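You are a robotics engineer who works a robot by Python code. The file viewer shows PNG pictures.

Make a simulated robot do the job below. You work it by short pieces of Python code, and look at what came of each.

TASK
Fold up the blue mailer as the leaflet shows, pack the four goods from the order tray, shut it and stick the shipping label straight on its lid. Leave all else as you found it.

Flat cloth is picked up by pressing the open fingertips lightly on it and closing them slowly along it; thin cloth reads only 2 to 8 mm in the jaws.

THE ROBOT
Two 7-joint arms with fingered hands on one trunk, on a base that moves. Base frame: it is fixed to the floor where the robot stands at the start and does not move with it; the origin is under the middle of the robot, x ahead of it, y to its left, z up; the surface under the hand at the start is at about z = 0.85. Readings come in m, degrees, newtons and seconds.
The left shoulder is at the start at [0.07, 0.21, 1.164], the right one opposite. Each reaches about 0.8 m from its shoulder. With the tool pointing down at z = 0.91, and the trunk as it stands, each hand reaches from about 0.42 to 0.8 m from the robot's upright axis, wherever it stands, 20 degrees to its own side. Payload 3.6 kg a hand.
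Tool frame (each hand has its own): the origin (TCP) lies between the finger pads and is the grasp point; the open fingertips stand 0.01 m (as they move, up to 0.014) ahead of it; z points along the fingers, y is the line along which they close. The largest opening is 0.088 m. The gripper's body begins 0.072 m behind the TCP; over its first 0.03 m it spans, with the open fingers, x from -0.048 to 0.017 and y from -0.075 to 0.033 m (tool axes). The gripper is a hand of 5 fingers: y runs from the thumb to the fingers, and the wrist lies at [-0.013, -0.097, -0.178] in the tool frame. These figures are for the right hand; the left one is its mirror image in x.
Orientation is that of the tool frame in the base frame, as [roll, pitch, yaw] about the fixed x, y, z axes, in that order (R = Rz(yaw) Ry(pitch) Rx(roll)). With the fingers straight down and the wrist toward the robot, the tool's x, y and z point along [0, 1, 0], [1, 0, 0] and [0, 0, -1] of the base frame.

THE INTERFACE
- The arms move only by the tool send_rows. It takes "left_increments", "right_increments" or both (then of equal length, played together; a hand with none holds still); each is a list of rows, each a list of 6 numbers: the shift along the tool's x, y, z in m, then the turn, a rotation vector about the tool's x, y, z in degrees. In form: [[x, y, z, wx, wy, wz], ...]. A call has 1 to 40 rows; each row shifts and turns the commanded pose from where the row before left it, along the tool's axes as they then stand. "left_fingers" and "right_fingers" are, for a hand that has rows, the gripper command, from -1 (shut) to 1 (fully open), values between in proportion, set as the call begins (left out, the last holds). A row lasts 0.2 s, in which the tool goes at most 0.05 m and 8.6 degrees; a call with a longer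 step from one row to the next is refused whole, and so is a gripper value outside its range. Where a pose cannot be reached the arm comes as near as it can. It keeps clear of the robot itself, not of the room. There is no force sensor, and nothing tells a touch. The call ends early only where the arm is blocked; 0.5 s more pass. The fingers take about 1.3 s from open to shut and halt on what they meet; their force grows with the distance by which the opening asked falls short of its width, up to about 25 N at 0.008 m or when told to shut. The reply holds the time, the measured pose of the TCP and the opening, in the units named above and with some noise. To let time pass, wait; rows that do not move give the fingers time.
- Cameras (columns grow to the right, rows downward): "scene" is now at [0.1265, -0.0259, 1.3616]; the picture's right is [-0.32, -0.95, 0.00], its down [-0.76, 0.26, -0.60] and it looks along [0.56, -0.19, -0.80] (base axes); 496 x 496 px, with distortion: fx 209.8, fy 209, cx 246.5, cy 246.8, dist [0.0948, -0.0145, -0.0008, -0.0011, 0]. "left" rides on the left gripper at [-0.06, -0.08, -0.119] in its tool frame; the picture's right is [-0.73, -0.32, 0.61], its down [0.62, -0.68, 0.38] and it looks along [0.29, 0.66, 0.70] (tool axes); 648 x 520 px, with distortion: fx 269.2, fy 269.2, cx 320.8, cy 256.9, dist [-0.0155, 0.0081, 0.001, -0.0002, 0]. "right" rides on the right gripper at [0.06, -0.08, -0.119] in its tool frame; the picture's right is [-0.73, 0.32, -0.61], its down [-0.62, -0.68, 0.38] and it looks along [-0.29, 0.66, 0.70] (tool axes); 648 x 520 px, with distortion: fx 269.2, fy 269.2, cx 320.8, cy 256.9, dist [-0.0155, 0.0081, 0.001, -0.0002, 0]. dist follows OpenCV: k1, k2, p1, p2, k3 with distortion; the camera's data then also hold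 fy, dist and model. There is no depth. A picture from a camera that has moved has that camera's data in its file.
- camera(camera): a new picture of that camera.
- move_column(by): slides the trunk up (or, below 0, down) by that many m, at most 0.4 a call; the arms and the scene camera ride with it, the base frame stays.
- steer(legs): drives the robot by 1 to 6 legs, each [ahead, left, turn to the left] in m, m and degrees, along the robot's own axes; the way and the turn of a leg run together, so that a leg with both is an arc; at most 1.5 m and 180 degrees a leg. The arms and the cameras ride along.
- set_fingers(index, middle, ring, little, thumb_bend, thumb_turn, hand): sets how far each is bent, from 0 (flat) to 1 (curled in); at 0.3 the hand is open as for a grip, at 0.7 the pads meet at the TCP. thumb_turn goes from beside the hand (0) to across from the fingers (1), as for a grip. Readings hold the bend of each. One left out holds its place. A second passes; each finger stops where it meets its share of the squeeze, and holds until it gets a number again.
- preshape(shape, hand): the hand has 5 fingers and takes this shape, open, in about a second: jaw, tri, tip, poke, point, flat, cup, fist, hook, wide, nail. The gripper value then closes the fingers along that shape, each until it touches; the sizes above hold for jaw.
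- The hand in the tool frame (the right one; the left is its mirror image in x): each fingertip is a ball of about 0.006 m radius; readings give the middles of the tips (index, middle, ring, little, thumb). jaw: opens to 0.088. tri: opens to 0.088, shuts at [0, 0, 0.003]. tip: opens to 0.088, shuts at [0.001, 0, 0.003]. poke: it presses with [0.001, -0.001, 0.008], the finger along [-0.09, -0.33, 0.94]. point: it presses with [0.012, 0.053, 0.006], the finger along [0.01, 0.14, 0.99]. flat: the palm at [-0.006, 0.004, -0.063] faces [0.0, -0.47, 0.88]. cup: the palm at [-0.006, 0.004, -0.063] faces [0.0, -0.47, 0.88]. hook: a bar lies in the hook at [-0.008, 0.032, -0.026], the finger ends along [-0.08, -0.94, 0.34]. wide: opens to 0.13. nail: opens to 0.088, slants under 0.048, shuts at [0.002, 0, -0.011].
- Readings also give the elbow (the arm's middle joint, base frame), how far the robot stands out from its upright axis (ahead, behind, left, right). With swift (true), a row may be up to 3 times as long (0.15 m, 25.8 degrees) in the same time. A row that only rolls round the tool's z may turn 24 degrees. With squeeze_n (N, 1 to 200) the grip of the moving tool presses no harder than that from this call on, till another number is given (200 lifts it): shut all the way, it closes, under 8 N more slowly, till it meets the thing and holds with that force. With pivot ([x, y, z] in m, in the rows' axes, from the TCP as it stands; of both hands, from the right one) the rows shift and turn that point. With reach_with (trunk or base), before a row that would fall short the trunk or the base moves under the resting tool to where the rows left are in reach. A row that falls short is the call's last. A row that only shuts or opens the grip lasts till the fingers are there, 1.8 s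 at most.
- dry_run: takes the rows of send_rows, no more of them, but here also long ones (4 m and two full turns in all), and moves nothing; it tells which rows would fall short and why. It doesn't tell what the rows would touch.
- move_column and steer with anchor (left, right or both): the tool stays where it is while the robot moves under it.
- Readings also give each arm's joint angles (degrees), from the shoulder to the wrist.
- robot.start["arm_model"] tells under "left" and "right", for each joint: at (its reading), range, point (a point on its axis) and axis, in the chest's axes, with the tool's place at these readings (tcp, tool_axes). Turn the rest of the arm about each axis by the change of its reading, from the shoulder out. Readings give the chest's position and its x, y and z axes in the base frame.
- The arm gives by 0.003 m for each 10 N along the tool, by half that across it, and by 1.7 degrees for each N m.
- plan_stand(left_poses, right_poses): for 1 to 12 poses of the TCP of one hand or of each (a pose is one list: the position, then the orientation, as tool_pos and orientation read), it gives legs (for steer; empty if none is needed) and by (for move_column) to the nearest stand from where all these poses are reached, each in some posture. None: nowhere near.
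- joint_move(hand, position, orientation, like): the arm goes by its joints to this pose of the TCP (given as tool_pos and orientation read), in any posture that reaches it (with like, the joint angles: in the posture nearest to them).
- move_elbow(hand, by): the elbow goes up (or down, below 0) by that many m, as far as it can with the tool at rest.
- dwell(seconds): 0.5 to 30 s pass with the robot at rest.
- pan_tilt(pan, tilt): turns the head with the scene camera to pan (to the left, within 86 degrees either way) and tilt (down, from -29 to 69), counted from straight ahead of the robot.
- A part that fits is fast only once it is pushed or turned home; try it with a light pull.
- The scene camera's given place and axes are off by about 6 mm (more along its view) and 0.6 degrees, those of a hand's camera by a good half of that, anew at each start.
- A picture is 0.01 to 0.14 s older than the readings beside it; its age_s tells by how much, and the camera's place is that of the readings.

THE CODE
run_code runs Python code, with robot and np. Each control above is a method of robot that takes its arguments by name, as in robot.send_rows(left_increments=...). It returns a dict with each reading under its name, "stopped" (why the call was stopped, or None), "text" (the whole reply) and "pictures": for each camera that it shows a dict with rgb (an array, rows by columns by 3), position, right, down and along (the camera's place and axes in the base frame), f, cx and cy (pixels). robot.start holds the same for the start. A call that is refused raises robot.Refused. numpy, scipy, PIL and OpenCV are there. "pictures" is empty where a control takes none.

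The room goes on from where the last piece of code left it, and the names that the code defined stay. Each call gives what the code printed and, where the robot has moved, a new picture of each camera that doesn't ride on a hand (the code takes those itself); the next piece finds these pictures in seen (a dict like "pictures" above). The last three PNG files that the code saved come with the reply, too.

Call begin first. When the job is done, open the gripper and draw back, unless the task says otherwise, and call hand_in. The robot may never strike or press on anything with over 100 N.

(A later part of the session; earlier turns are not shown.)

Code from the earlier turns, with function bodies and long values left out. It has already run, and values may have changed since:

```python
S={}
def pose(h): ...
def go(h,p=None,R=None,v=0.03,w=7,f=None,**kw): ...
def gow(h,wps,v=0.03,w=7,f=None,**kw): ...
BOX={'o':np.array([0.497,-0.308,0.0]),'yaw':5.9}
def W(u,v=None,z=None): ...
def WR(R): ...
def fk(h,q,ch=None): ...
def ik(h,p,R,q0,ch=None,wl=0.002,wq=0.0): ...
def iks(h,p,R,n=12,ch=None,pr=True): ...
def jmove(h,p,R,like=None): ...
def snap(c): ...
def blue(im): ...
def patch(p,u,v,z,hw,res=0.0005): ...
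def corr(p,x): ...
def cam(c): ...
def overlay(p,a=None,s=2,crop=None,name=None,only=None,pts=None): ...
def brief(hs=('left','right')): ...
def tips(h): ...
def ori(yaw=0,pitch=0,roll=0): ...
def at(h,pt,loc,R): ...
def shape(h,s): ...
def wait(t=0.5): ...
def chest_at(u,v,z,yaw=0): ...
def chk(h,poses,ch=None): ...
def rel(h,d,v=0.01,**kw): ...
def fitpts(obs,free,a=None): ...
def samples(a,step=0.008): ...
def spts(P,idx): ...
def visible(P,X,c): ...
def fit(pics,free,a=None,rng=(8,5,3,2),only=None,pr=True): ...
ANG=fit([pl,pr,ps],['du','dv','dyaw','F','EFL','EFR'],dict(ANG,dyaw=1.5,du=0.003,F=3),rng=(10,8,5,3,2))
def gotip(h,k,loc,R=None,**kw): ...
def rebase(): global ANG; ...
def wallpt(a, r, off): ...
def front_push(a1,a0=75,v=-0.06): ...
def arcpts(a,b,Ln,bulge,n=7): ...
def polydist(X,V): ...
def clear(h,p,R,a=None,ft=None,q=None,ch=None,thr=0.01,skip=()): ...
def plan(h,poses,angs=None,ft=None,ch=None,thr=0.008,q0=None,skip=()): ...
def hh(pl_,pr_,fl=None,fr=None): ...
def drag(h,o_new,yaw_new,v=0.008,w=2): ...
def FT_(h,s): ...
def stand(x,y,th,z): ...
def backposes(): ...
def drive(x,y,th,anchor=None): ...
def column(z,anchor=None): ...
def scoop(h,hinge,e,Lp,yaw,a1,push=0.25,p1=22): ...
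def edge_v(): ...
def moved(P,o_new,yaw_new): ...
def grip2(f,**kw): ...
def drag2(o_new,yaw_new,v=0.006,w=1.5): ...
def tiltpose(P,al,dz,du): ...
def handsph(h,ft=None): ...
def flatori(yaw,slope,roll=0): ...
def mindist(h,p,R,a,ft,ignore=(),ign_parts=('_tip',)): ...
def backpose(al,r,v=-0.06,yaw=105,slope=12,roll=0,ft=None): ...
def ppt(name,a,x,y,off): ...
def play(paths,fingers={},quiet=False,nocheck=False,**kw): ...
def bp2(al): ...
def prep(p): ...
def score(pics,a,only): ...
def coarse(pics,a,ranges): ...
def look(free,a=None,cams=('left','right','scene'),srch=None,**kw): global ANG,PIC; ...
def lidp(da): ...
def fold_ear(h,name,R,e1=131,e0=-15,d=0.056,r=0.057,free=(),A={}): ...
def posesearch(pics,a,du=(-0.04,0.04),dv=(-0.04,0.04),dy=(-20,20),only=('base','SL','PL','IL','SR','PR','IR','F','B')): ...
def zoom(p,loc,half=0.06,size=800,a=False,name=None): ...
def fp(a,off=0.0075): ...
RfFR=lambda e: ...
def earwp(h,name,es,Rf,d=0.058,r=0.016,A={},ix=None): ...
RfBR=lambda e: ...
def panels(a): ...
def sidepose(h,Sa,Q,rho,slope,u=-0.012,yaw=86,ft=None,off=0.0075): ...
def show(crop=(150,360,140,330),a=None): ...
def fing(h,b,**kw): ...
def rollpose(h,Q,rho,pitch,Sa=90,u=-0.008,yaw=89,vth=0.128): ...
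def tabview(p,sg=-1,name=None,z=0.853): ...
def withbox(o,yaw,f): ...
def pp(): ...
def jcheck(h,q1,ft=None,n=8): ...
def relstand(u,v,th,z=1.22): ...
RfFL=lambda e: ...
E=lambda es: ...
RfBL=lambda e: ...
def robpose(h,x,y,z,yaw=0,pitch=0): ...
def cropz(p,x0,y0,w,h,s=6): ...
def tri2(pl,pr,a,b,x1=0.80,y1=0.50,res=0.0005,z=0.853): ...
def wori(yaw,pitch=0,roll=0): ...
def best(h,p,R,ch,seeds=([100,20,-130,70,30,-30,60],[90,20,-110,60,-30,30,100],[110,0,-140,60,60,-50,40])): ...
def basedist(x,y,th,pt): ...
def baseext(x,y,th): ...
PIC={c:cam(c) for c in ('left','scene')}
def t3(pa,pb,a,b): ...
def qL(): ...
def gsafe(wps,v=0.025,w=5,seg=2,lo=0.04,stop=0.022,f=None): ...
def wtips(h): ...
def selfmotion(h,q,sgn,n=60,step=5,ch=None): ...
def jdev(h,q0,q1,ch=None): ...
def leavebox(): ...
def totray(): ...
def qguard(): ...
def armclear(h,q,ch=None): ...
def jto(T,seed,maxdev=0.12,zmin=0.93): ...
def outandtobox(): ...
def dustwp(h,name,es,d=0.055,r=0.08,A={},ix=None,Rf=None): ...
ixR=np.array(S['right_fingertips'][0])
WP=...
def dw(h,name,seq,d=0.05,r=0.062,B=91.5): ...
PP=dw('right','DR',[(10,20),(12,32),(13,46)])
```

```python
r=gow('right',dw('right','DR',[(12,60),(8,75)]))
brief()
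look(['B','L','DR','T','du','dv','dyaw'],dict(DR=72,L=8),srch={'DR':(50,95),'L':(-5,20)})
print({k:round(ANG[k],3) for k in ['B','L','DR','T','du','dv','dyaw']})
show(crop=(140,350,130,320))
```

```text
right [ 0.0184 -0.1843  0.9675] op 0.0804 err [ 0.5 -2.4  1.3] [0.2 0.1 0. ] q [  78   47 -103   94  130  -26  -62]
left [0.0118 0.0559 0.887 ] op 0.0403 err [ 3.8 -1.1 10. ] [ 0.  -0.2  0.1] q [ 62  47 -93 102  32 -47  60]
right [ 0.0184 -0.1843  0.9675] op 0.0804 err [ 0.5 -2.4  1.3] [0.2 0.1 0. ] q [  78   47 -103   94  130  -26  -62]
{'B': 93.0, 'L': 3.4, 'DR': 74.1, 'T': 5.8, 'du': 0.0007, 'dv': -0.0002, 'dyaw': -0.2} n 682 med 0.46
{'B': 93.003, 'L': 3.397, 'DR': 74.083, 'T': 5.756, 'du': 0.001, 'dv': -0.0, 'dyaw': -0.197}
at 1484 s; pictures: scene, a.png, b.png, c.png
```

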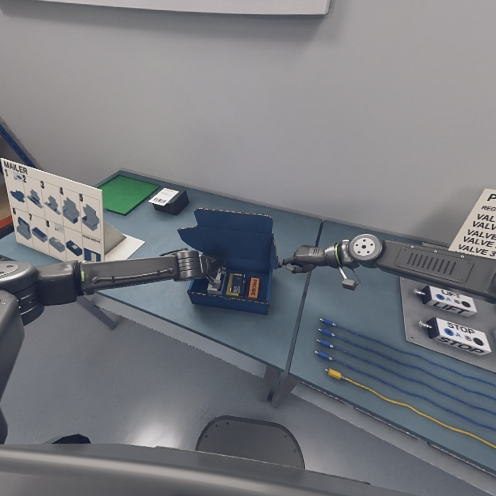

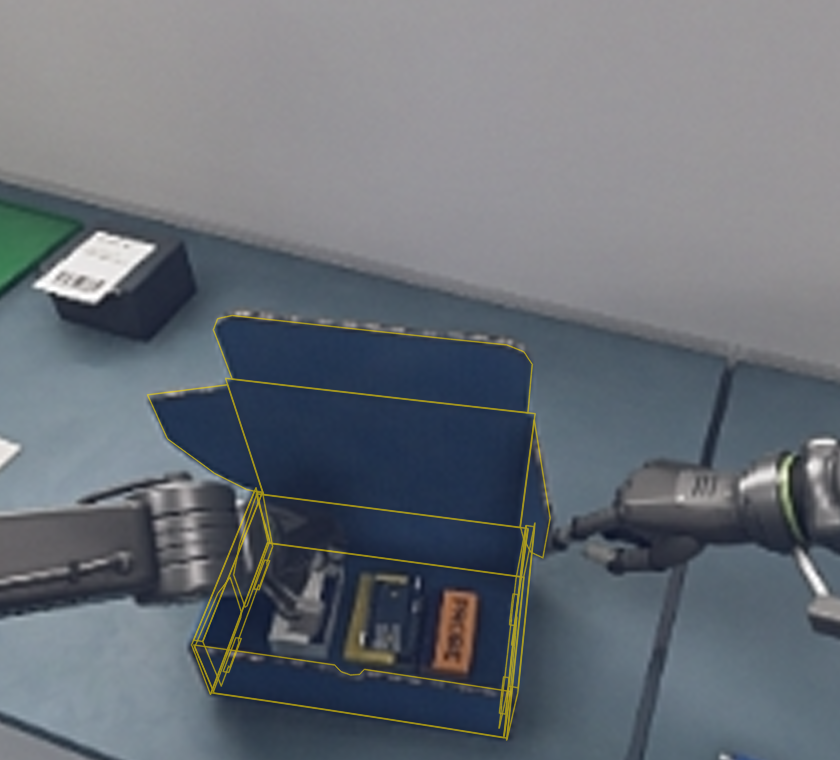

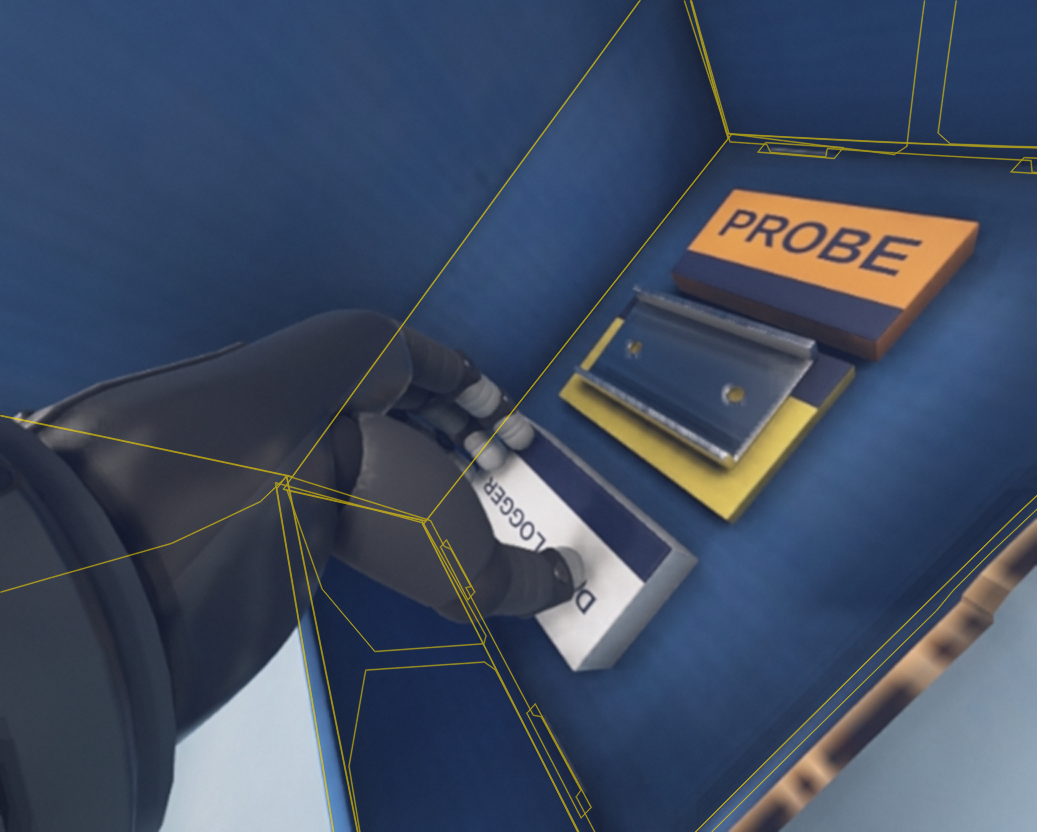

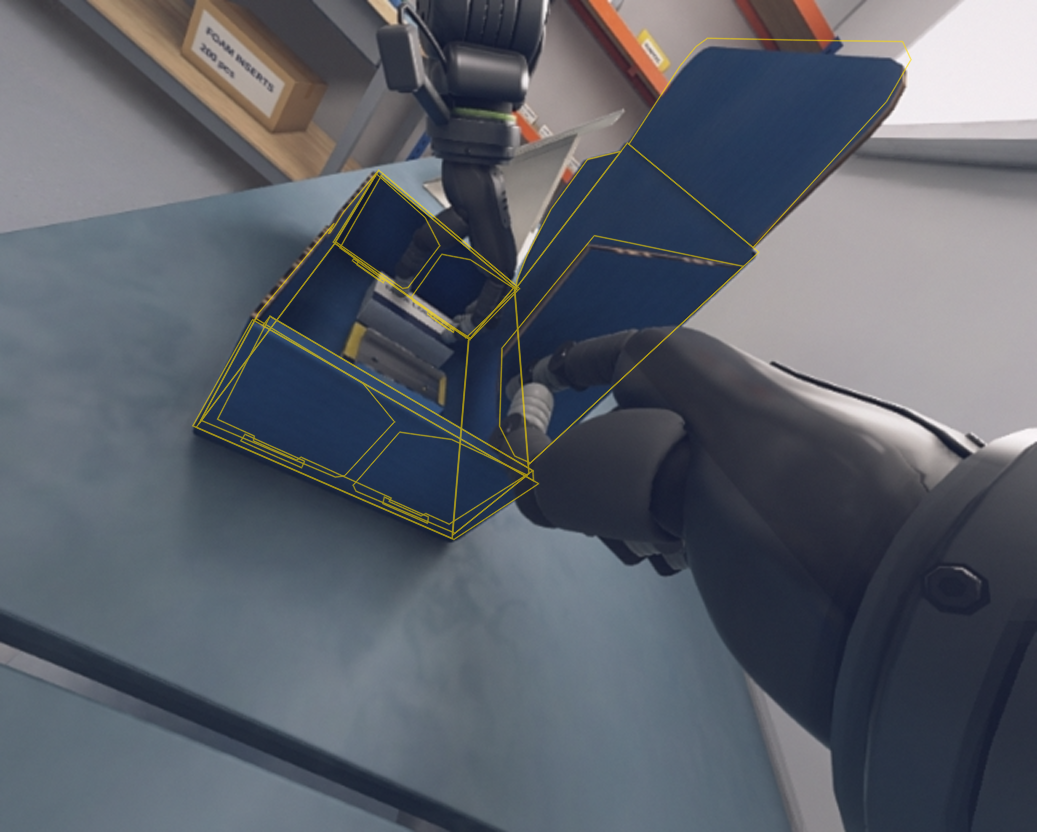

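```python
r=gow('right',dw('right','DR',[(3,90),(0,105)]))
brief()
look(['B','L','DR','T','du','dv','dyaw'],dict(DR=103,L=-2,T=0),srch={'DR':(85,120),'L':(-20,10)})
show(crop=(140,350,130,320))
```

```text
right [ 0.0178 -0.158   0.9732] op 0.0804 err [ 0.6 -3.6 -0.9] [0.4 0.1 0.4] q [  85   44 -114   98  126  -13  -51]
left [0.0116 0.0559 0.8869] op 0.0403 err [ 3.6 -1.1  9.9] [-0.1 -0.2 -0. ] q [ 62  47 -93 102  32 -47  60]
right [ 0.0178 -0.158   0.9732] op 0.0804 err [ 0.6 -3.6 -0.9] [0.4 0.1 0.4] q [  85   44 -114   98  126  -13  -51]
{'B': 93.0, 'L': -4.6, 'DR': 97.9, 'T': 6.6, 'du': 0.0006, 'dv': 0.0, 'dyaw': -0.3} n 679 med 0.53
at 1485 s; pictures: scene, a.png, b.png, c.png
```

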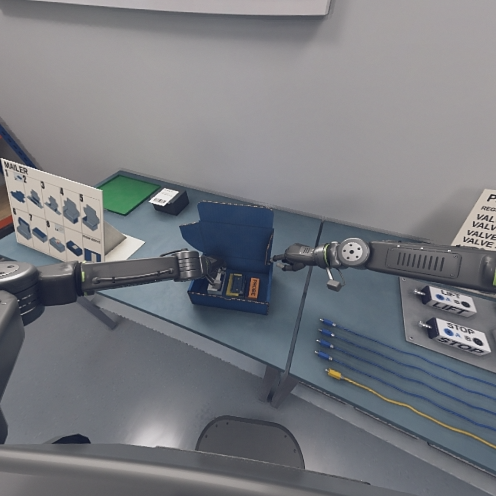

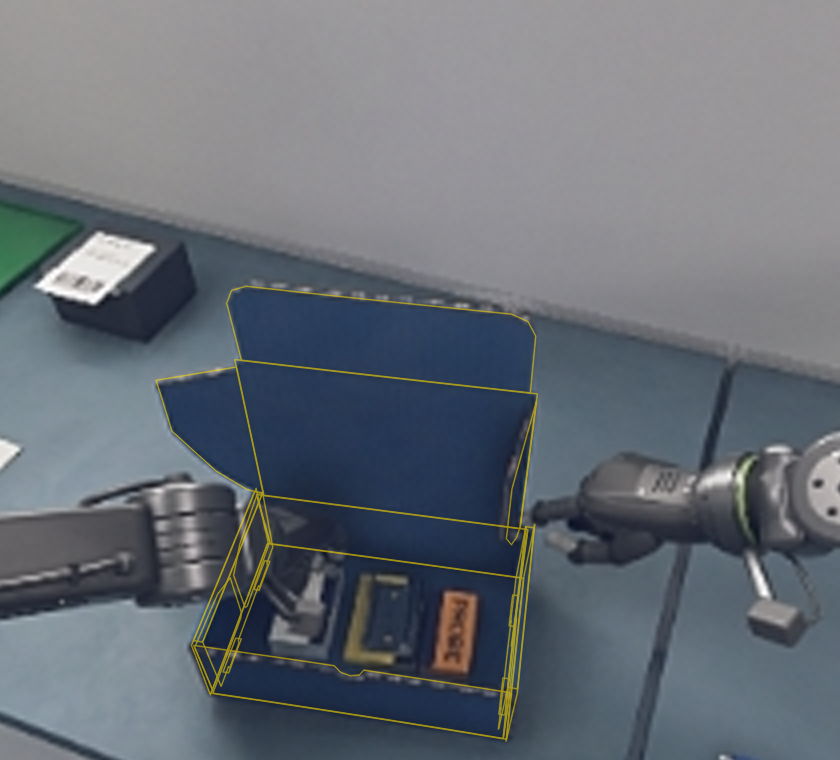

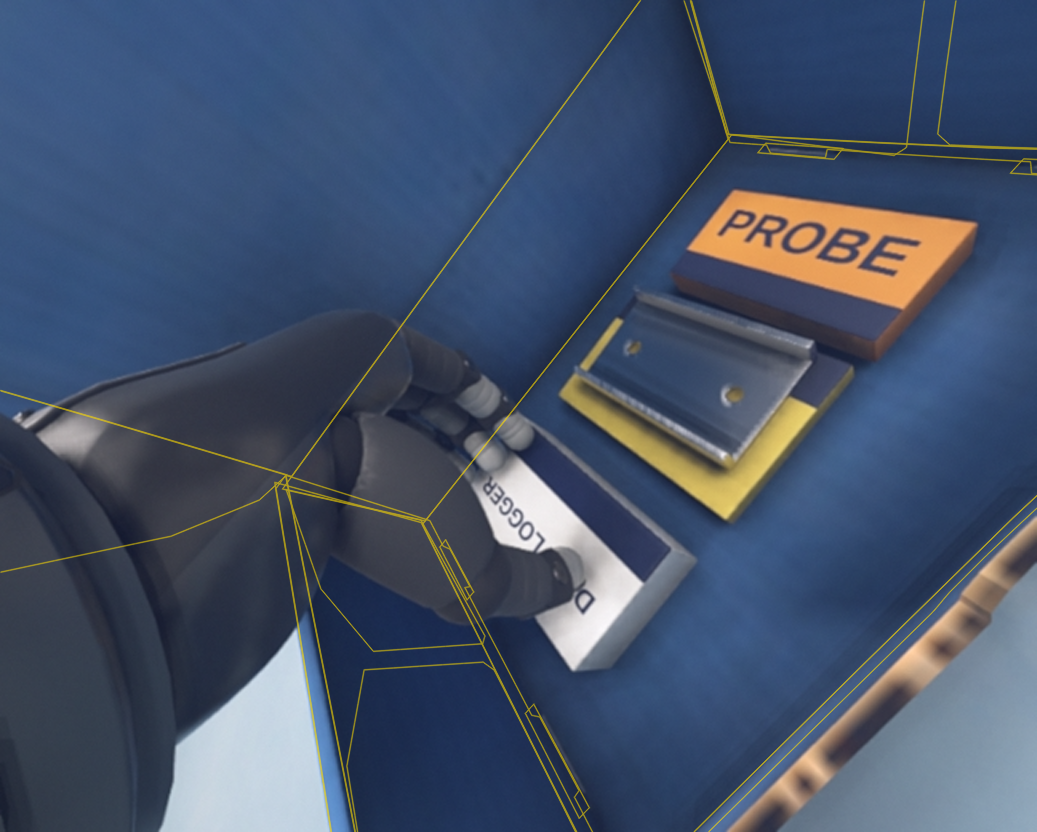

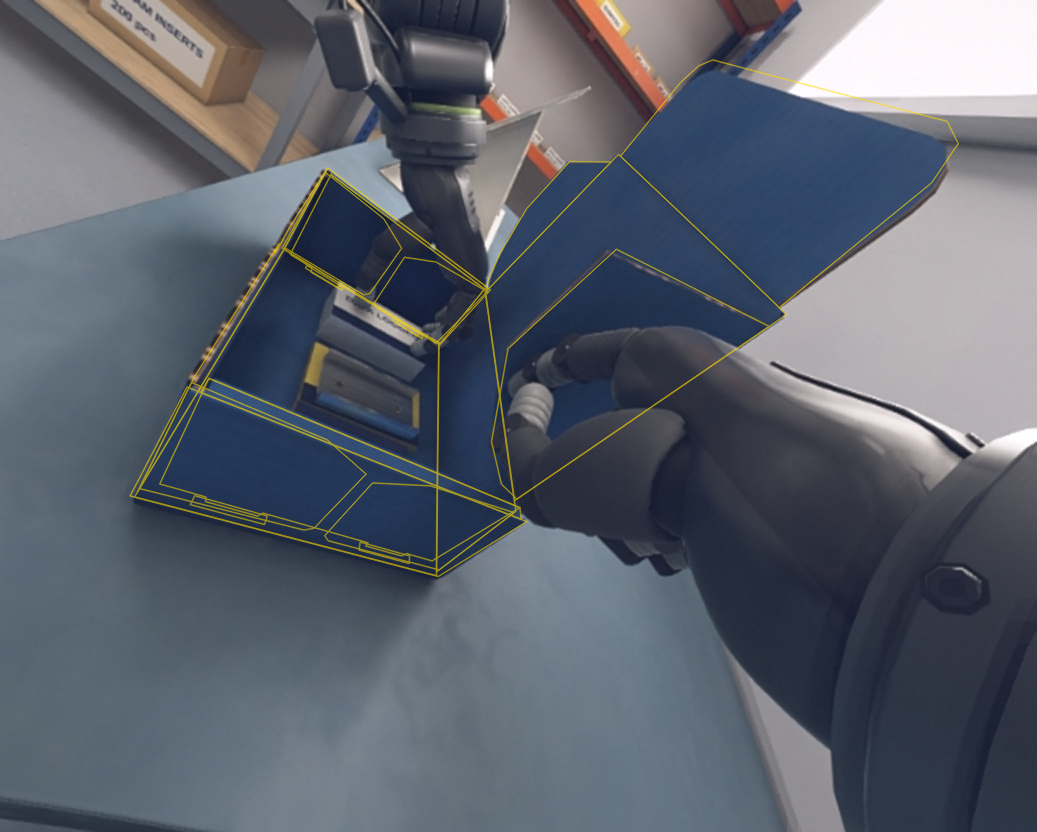

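```python
r=gow('right',dw('right','DR',[(-4,112),(-7,121)]))
brief(); print(tips('right')[0])
look(['B','L','DR','T','du','dv','dyaw'],dict(DR=118,L=-9,T=3),srch={'DR':(100,135),'L':(-25,5)})
show(crop=(140,350,130,320))
```

```text
right [ 0.0258 -0.1445  0.9776] op 0.0804 err [-0.8 -2.  -0.1] [0.  0.2 0. ] q [  90   40 -120   98  126   -8  -44]
left [0.0115 0.0559 0.8868] op 0.0403 err [ 3.5 -1.1  9.8] [-0.1 -0.3 -0. ] q [ 62  47 -93 102  32 -47  60]
right [ 0.0258 -0.1445  0.9776] op 0.0804 err [-0.8 -2.  -0.1] [0.  0.2 0. ] q [  90   40 -120   98  126   -8  -44]
[ 0.03511487 -0.09438257  0.99355873]
{'B': 90.4, 'L': -6.4, 'DR': 100.2, 'T': -0.9, 'du': 0.0011, 'dv': 0.0003, 'dyaw': -0.4} n 690 med 0.55
at 1486 s; pictures: scene, a.png, b.png, c.png
```

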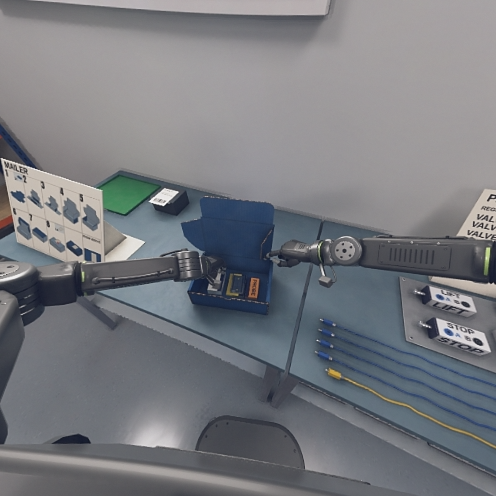

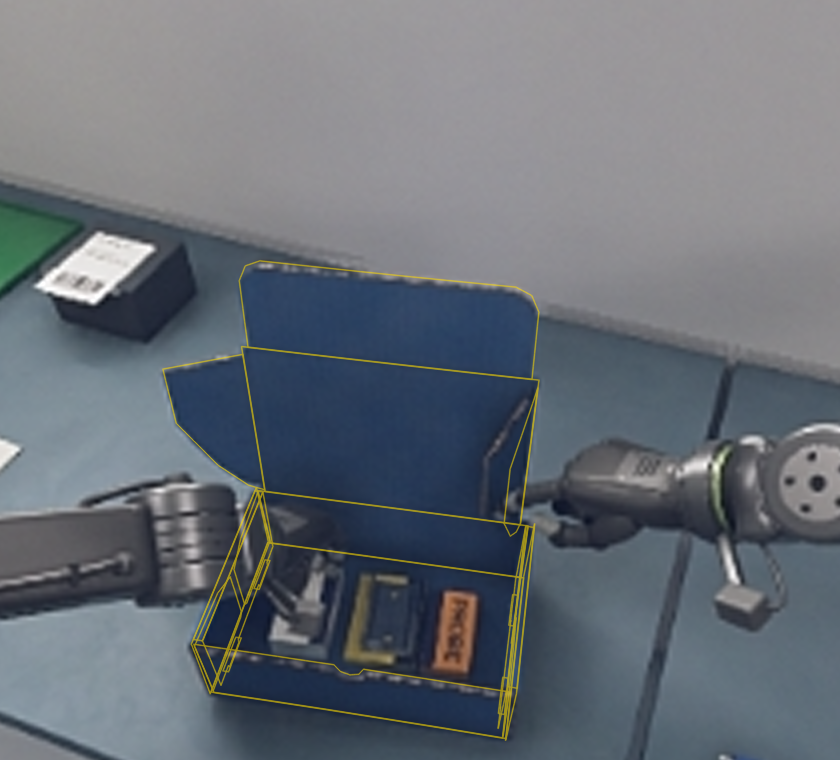

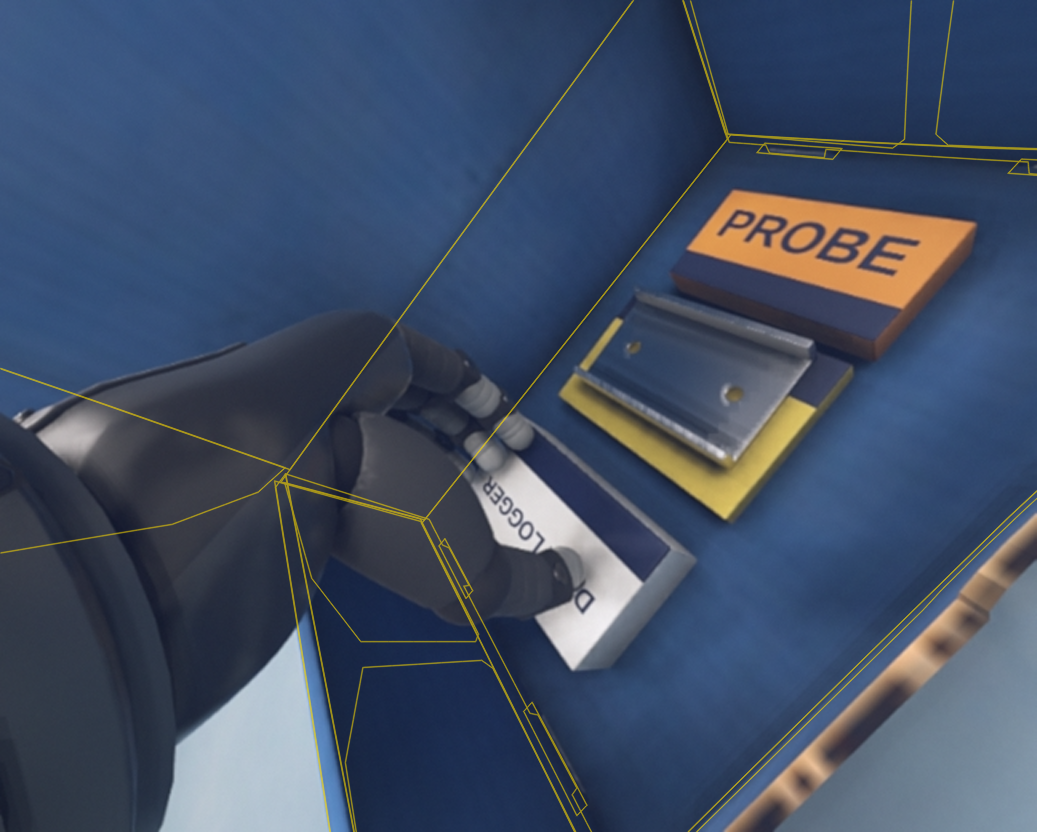

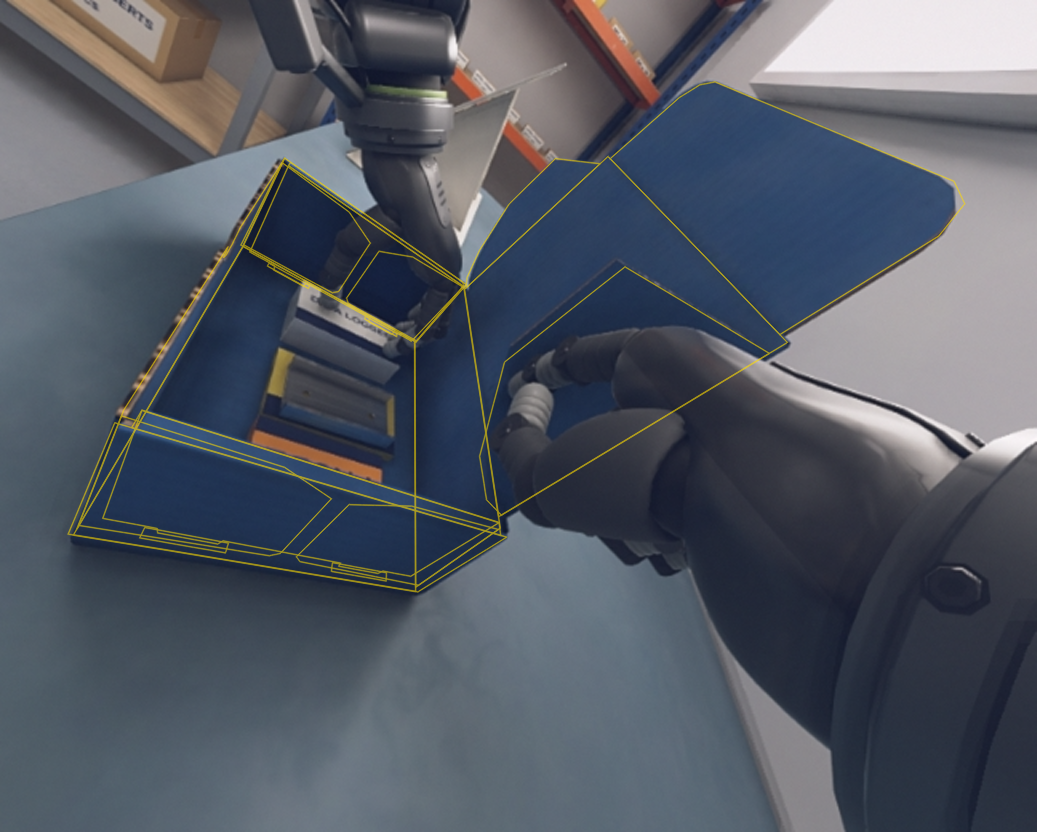

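```python
P=panels(ANG)
print(P['DR'])
for e in (110,115,120,125,130):
    overlay(PIC['scene'],dict(ANG,DR=e),s=8,crop=(240,300,210,280),name=f'x{e}.png')
from PIL import Image
ims=[Image.open(f'x{e}.png') for e in (115,120,125)]
Wd=sum(i.width for i in ims);o=Image.new('RGB',(Wd,ims[0].height));x=0
for i in ims:o.paste(i,(x,0));x+=i.width
o.save('a.png')
```

```text
((array([ 0.07623907, -0.11128729,  0.92749827]), array([-0.97739619,  0.18497477,  0.10237689]), array([ 1.04028356e-01, -7.81058212e-04,  9.94574025e-01]), array([ 0.18405107,  0.98274296, -0.01847922])), array([[ 0.07644713, -0.11128885,  0.92948742],
       [ 0.06307567, -0.10870155,  0.93390442],
       [ 0.0415947 , -0.10427699,  0.95525837],
       [ 0.0176194 , -0.09894553,  0.99999941],
       [ 0.02323693, -0.09898771,  1.05370641],
       [ 0.09111513, -0.11139898,  1.06972236]]))
at 1486 s; pictures: x125.png, x130.png, a.png
```

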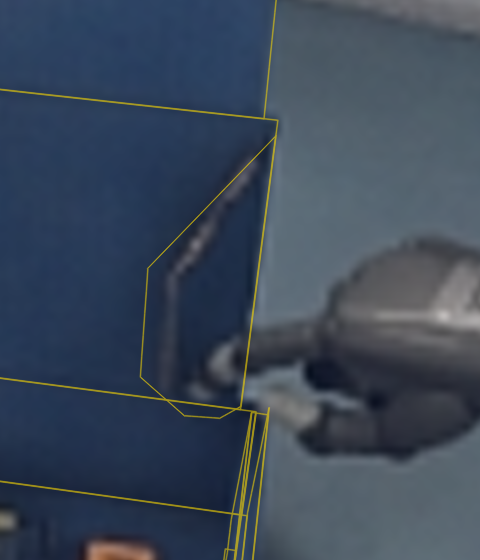

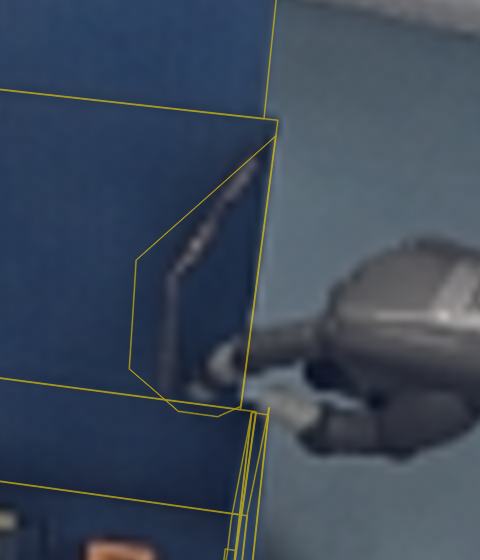

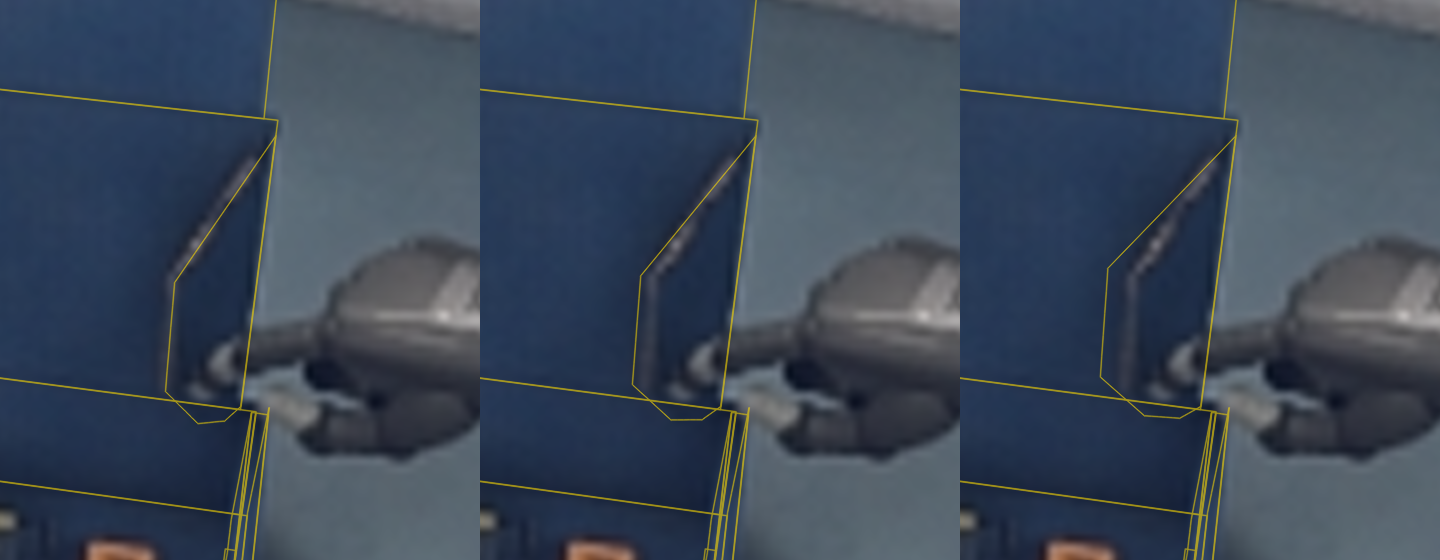

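```python
def angscan(name,es,c='scene',crop=(240,300,210,280),s=8,a=None,fn='a.png'):
    ims=[overlay(PIC[c],dict(a or ANG,**{name:e}),s=s,crop=crop,only=None) for e in es]
    Image.fromarray(np.hstack(ims)).save(fn)
r=gow('right',dw('right','DR',[(-8,129),(-9,136)]))
brief(); print(tips('right')[0])
look(['B','L','T','du','dv','dyaw'],dict(DR=130,L=-9,T=0),srch={'L':(-25,5)})
angscan('DR',(124,129,134))
overlay(PIC['right'],s=1.6,name='c.png');
```

```text
right [ 0.032  -0.1314  0.9774] op 0.0804 err [-0.3 -1.4 -0.7] [ 0.4 -0.1  0.1] q [  92   36 -124   97  126   -3  -40]
left [0.011  0.0571 0.8886] op 0.0381 err [ 3.   0.1 11.6] [ 0.  -0.3 -0. ] q [ 62  47 -93 102  32 -47  60]
right [ 0.032  -0.1314  0.9774] op 0.0804 err [-0.3 -1.4 -0.7] [ 0.4 -0.1  0.1] q [  92   36 -124   97  126   -3  -40]
[ 0.04108938 -0.08079006  0.99429805]
{'B': 87.8, 'L': -4.8, 'T': -1.6, 'du': 0.0013, 'dv': 0.0006, 'dyaw': -0.3} n 738 med 0.53
at 1487 s; pictures: scene, a.png, c.png
```

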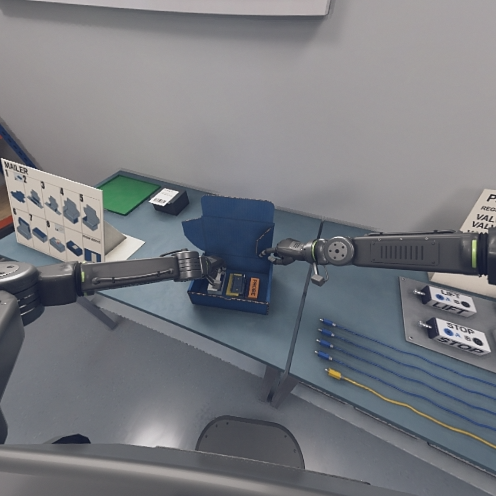

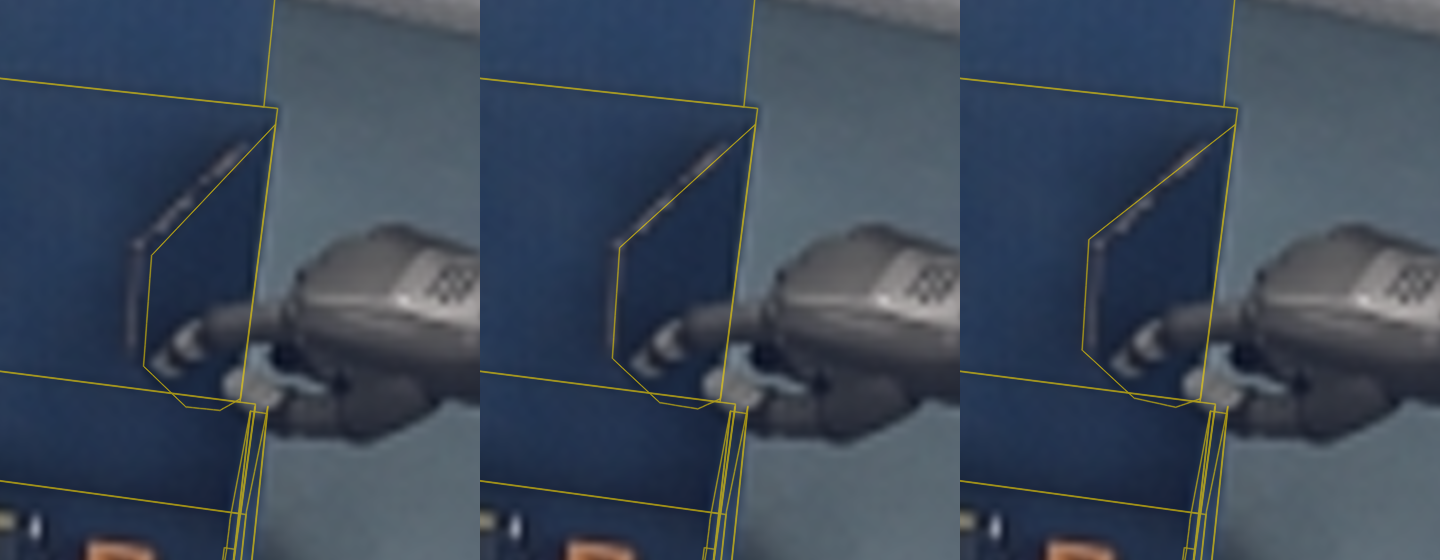

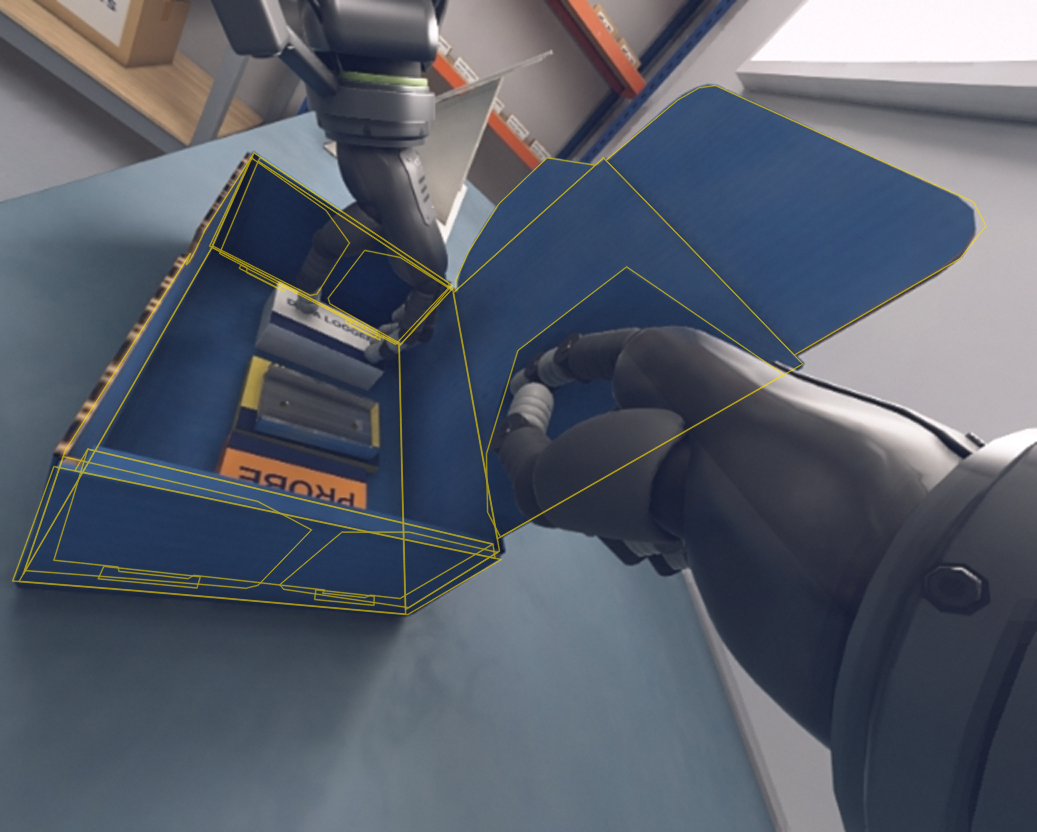

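```python
r=gow('right',dw('right','DR',[(-7,121),(-3,105),(0,90),(0,78)]))
p,R=pose('right')
go('right',p+np.array([0,-0.025,0.0]),R)
brief(); print(tips('right')[0])
look(['B','L','T','DR','du','dv','dyaw'],dict(B=90,DR=90,L=0,T=0),srch={'L':(-15,15)})
angscan('DR',(85,90,95))
overlay(PIC['right'],s=1.6,name='c.png');overlay(PIC['left'],s=1.6,name='b.png');
```

```text
right [ 0.0272 -0.1801  0.9744] op 0.0 err [0.8 0.  1.7] [0.3 0.1 0.1] q [  77   46 -102   93  129  -26  -61]
right [ 0.0201 -0.2049  0.9756] op 0.0 err [ 1.  -1.2  1.2] [ 0.  0. -0.] q [  76   51 -100   94  129  -28  -63]
left [0.0116 0.0573 0.8863] op 0.0379 err [3.6 0.3 9.3] [-0.2 -0.4 -0. ] q [ 62  47 -93 102  32 -47  60]
right [ 0.0201 -0.2049  0.9756] op 0.0 err [ 1.  -1.2  1.2] [ 0.  0. -0.] q [  76   51 -100   94  129  -28  -63]
[ 0.0203393  -0.15278442  0.99113871]
{'B': 89.4, 'L': -7.2, 'T': 0.8, 'DR': 85.7, 'du': 0.0011, 'dv': -0.0008, 'dyaw': -0.3} n 706 med 0.59
at 1489 s; pictures: scene, a.png, c.png, b.png
```

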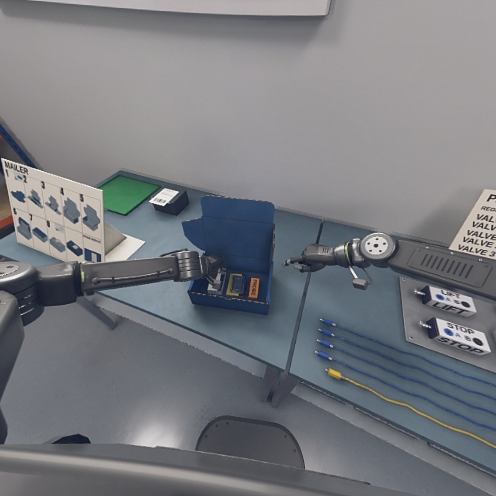

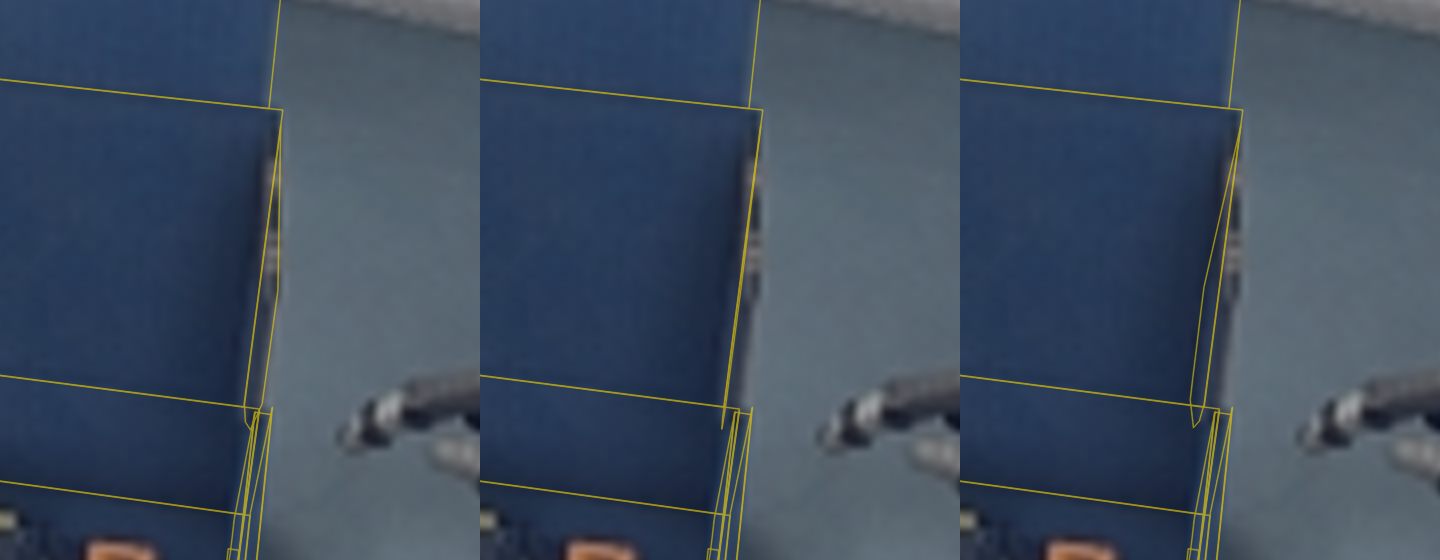

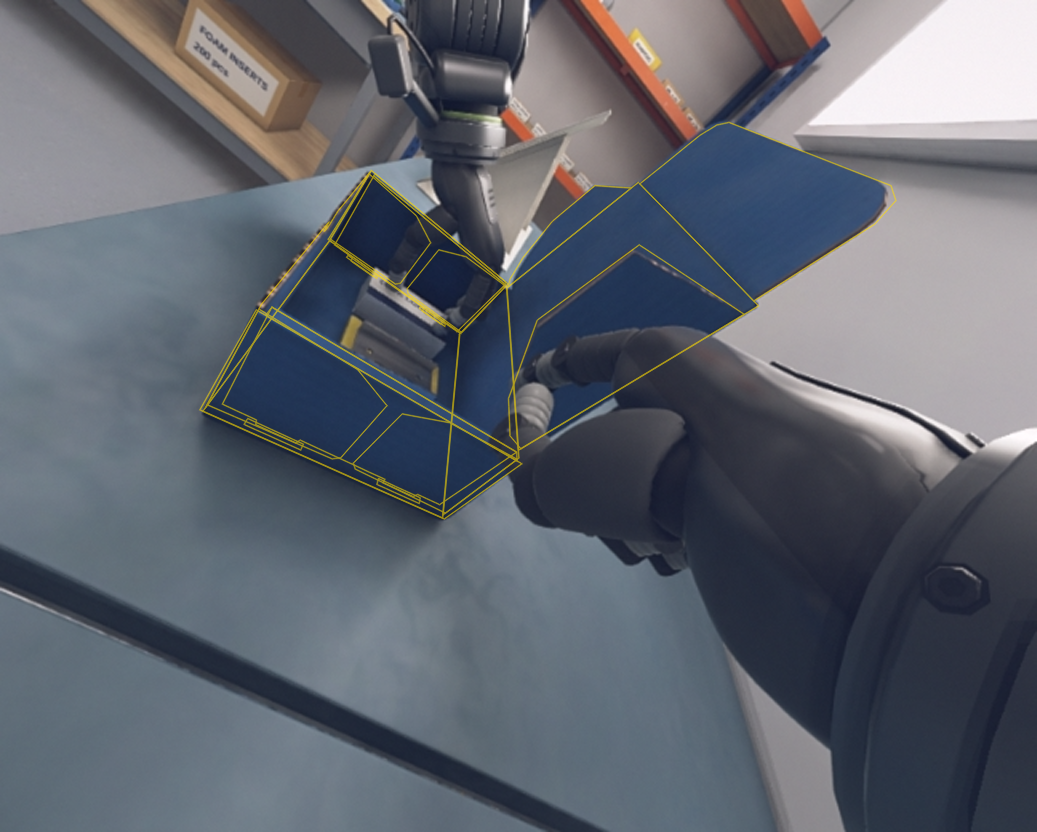

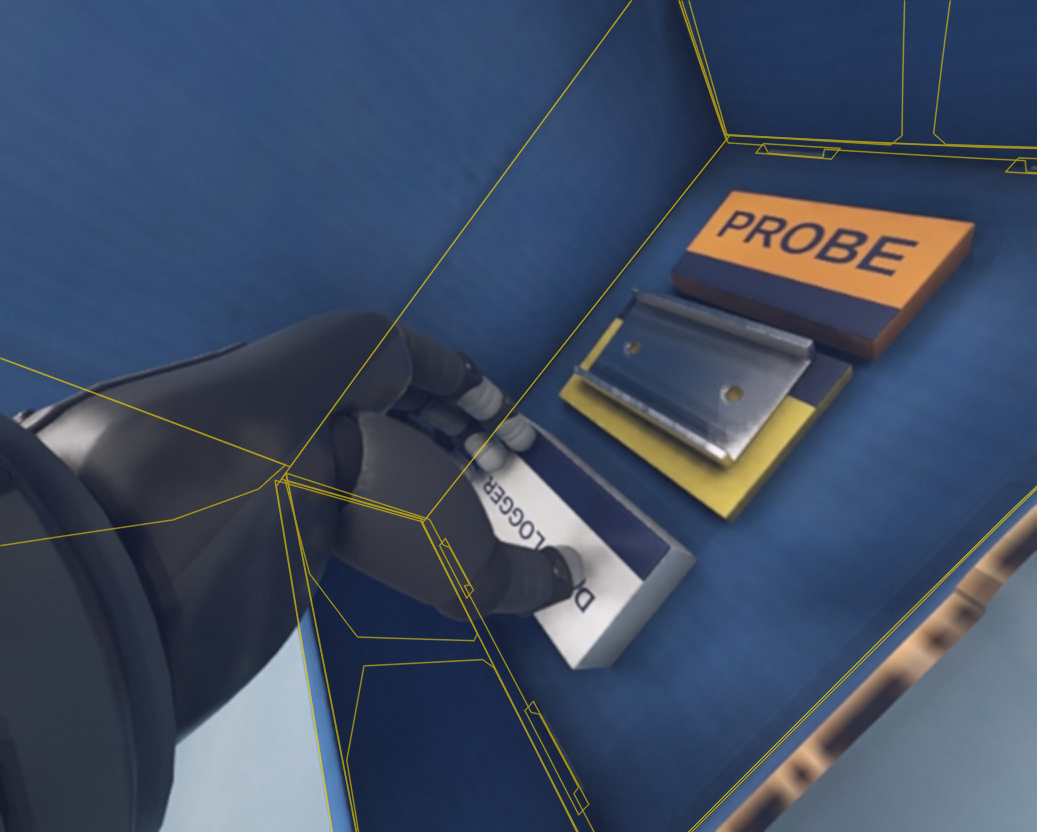

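```python
print(np.round(S['right_fingertips'],4))
def Rf2(sg): return lambda e: ori(sg*np.interp(e,[0,60,131,145],[88,80,66,60]),np.interp(e,[0,40,131],[12,16,18]))
def dw2(h,name,seq,d=0.05,r=0.062,B=90):
    sg=1 if h=='right' else -1
    return [dustwp(h,name,[e],d,r,dict(B=B,L=l),Rf=Rf2(sg))[0] for l,e in seq]
seq=[(-7,90),(-7,105),(-7,121),(-8,131),(-9,138),(-10,144)]
wp=dw2('right','DR',seq)
ft=np.array(S['right_fingertips'])
for (l,e),(p,R) in zip(seq,wp):
    T_=p+ft@R.T
    print(l,e,np.round(T_,3).tolist())
```

```text
[[ 0.0119  0.0531  0.0001]
 [-0.0085 -0.0059 -0.0477]
 [-0.0216 -0.0071 -0.0534]
 [-0.0309 -0.0082 -0.0562]
 [ 0.0158  0.0262 -0.0234]]
-7 90 [[0.492, -0.542, 0.995], [0.516, -0.611, 1.023], [0.529, -0.613, 1.029], [0.539, -0.615, 1.031], [0.49, -0.575, 1.01]]
-7 105 [[0.488, -0.529, 0.995], [0.508, -0.6, 1.023], [0.521, -0.603, 1.028], [0.531, -0.605, 1.031], [0.484, -0.562, 1.01]]
-7 121 [[0.487, -0.515, 0.995], [0.503, -0.587, 1.022], [0.516, -0.591, 1.027], [0.525, -0.593, 1.03], [0.481, -0.548, 1.009]]
-8 131 [[0.49, -0.506, 0.995], [0.503, -0.579, 1.022], [0.516, -0.583, 1.027], [0.525, -0.586, 1.029], [0.483, -0.539, 1.009]]
-9 138 [[0.492, -0.5, 0.995], [0.502, -0.573, 1.022], [0.515, -0.578, 1.027], [0.524, -0.581, 1.029], [0.484, -0.532, 1.009]]
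-10 144 [[0.496, -0.495, 0.995], [0.502, -0.568, 1.022], [0.515, -0.574, 1.027], [0.523, -0.577, 1.029], [0.486, -0.526, 1.009]]
at 1489 s; pictures: none, as the robot has not moved
```

```python
r=gow('right',wp)
brief(); print(tips('right')[0])
look(['B','L','T','du','dv','dyaw'],dict(DR=139,L=-9,T=0),srch={'L':(-25,5)})
angscan('DR',(134,139,144),fn='b.png')
r=gow('right',dw2('right','DR',[(-9,131),(-8,121),(-7,105),(-7,90),(-7,78)]))
p,R=pose('right')
go('right',p+np.array([0,-0.02,0.0]),R)
look(['B','L','T','du','dv','dyaw'],dict(B=90,DR=93,L=-7,T=0),srch={'L':(-20,15)})
angscan('DR',(89,93,97))
```

```text
right [ 0.0371 -0.1291  0.9793] op 0.0807 err [-1.3 -3.2  0.9] [ 0.2 -0.1  0.1] q [ 102   29 -138   99  126   10  -27]
left [0.0114 0.0572 0.8858] op 0.04 err [3.4 0.2 8.8] [-0.1 -0.  -0.1] q [ 62  47 -93 102  32 -47  60]
right [ 0.0371 -0.1291  0.9793] op 0.0807 err [-1.3 -3.2  0.9] [ 0.2 -0.1  0.1] q [ 102   29 -138   99  126   10  -27]
[ 0.05211406 -0.08065583  0.995775  ]
{'B': 88.4, 'L': -9.2, 'T': -0.8, 'du': 0.0018, 'dv': 0.0004, 'dyaw': -0.2} n 714 med 0.57
right [ 0.0357 -0.1794  0.9797] op 0.0001 err [-1.4  0.1  0.2] [ 0.4 -0.1 -0.1] q [ 76  46 -98  91 126 -29 -59]
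right [ 0.0297 -0.1995  0.9814] op 0.0001 err [ 0.4 -1.2  1.7] [ 0.1 -0.1  0. ] q [ 75  50 -97  93 127 -30 -61]
{'B': 86.8, 'L': -5.1, 'T': -0.7, 'du': 0.0018, 'dv': -0.0003, 'dyaw': -0.1} n 720 med 0.58
at 1495 s; pictures: scene, b.png, a.png
```

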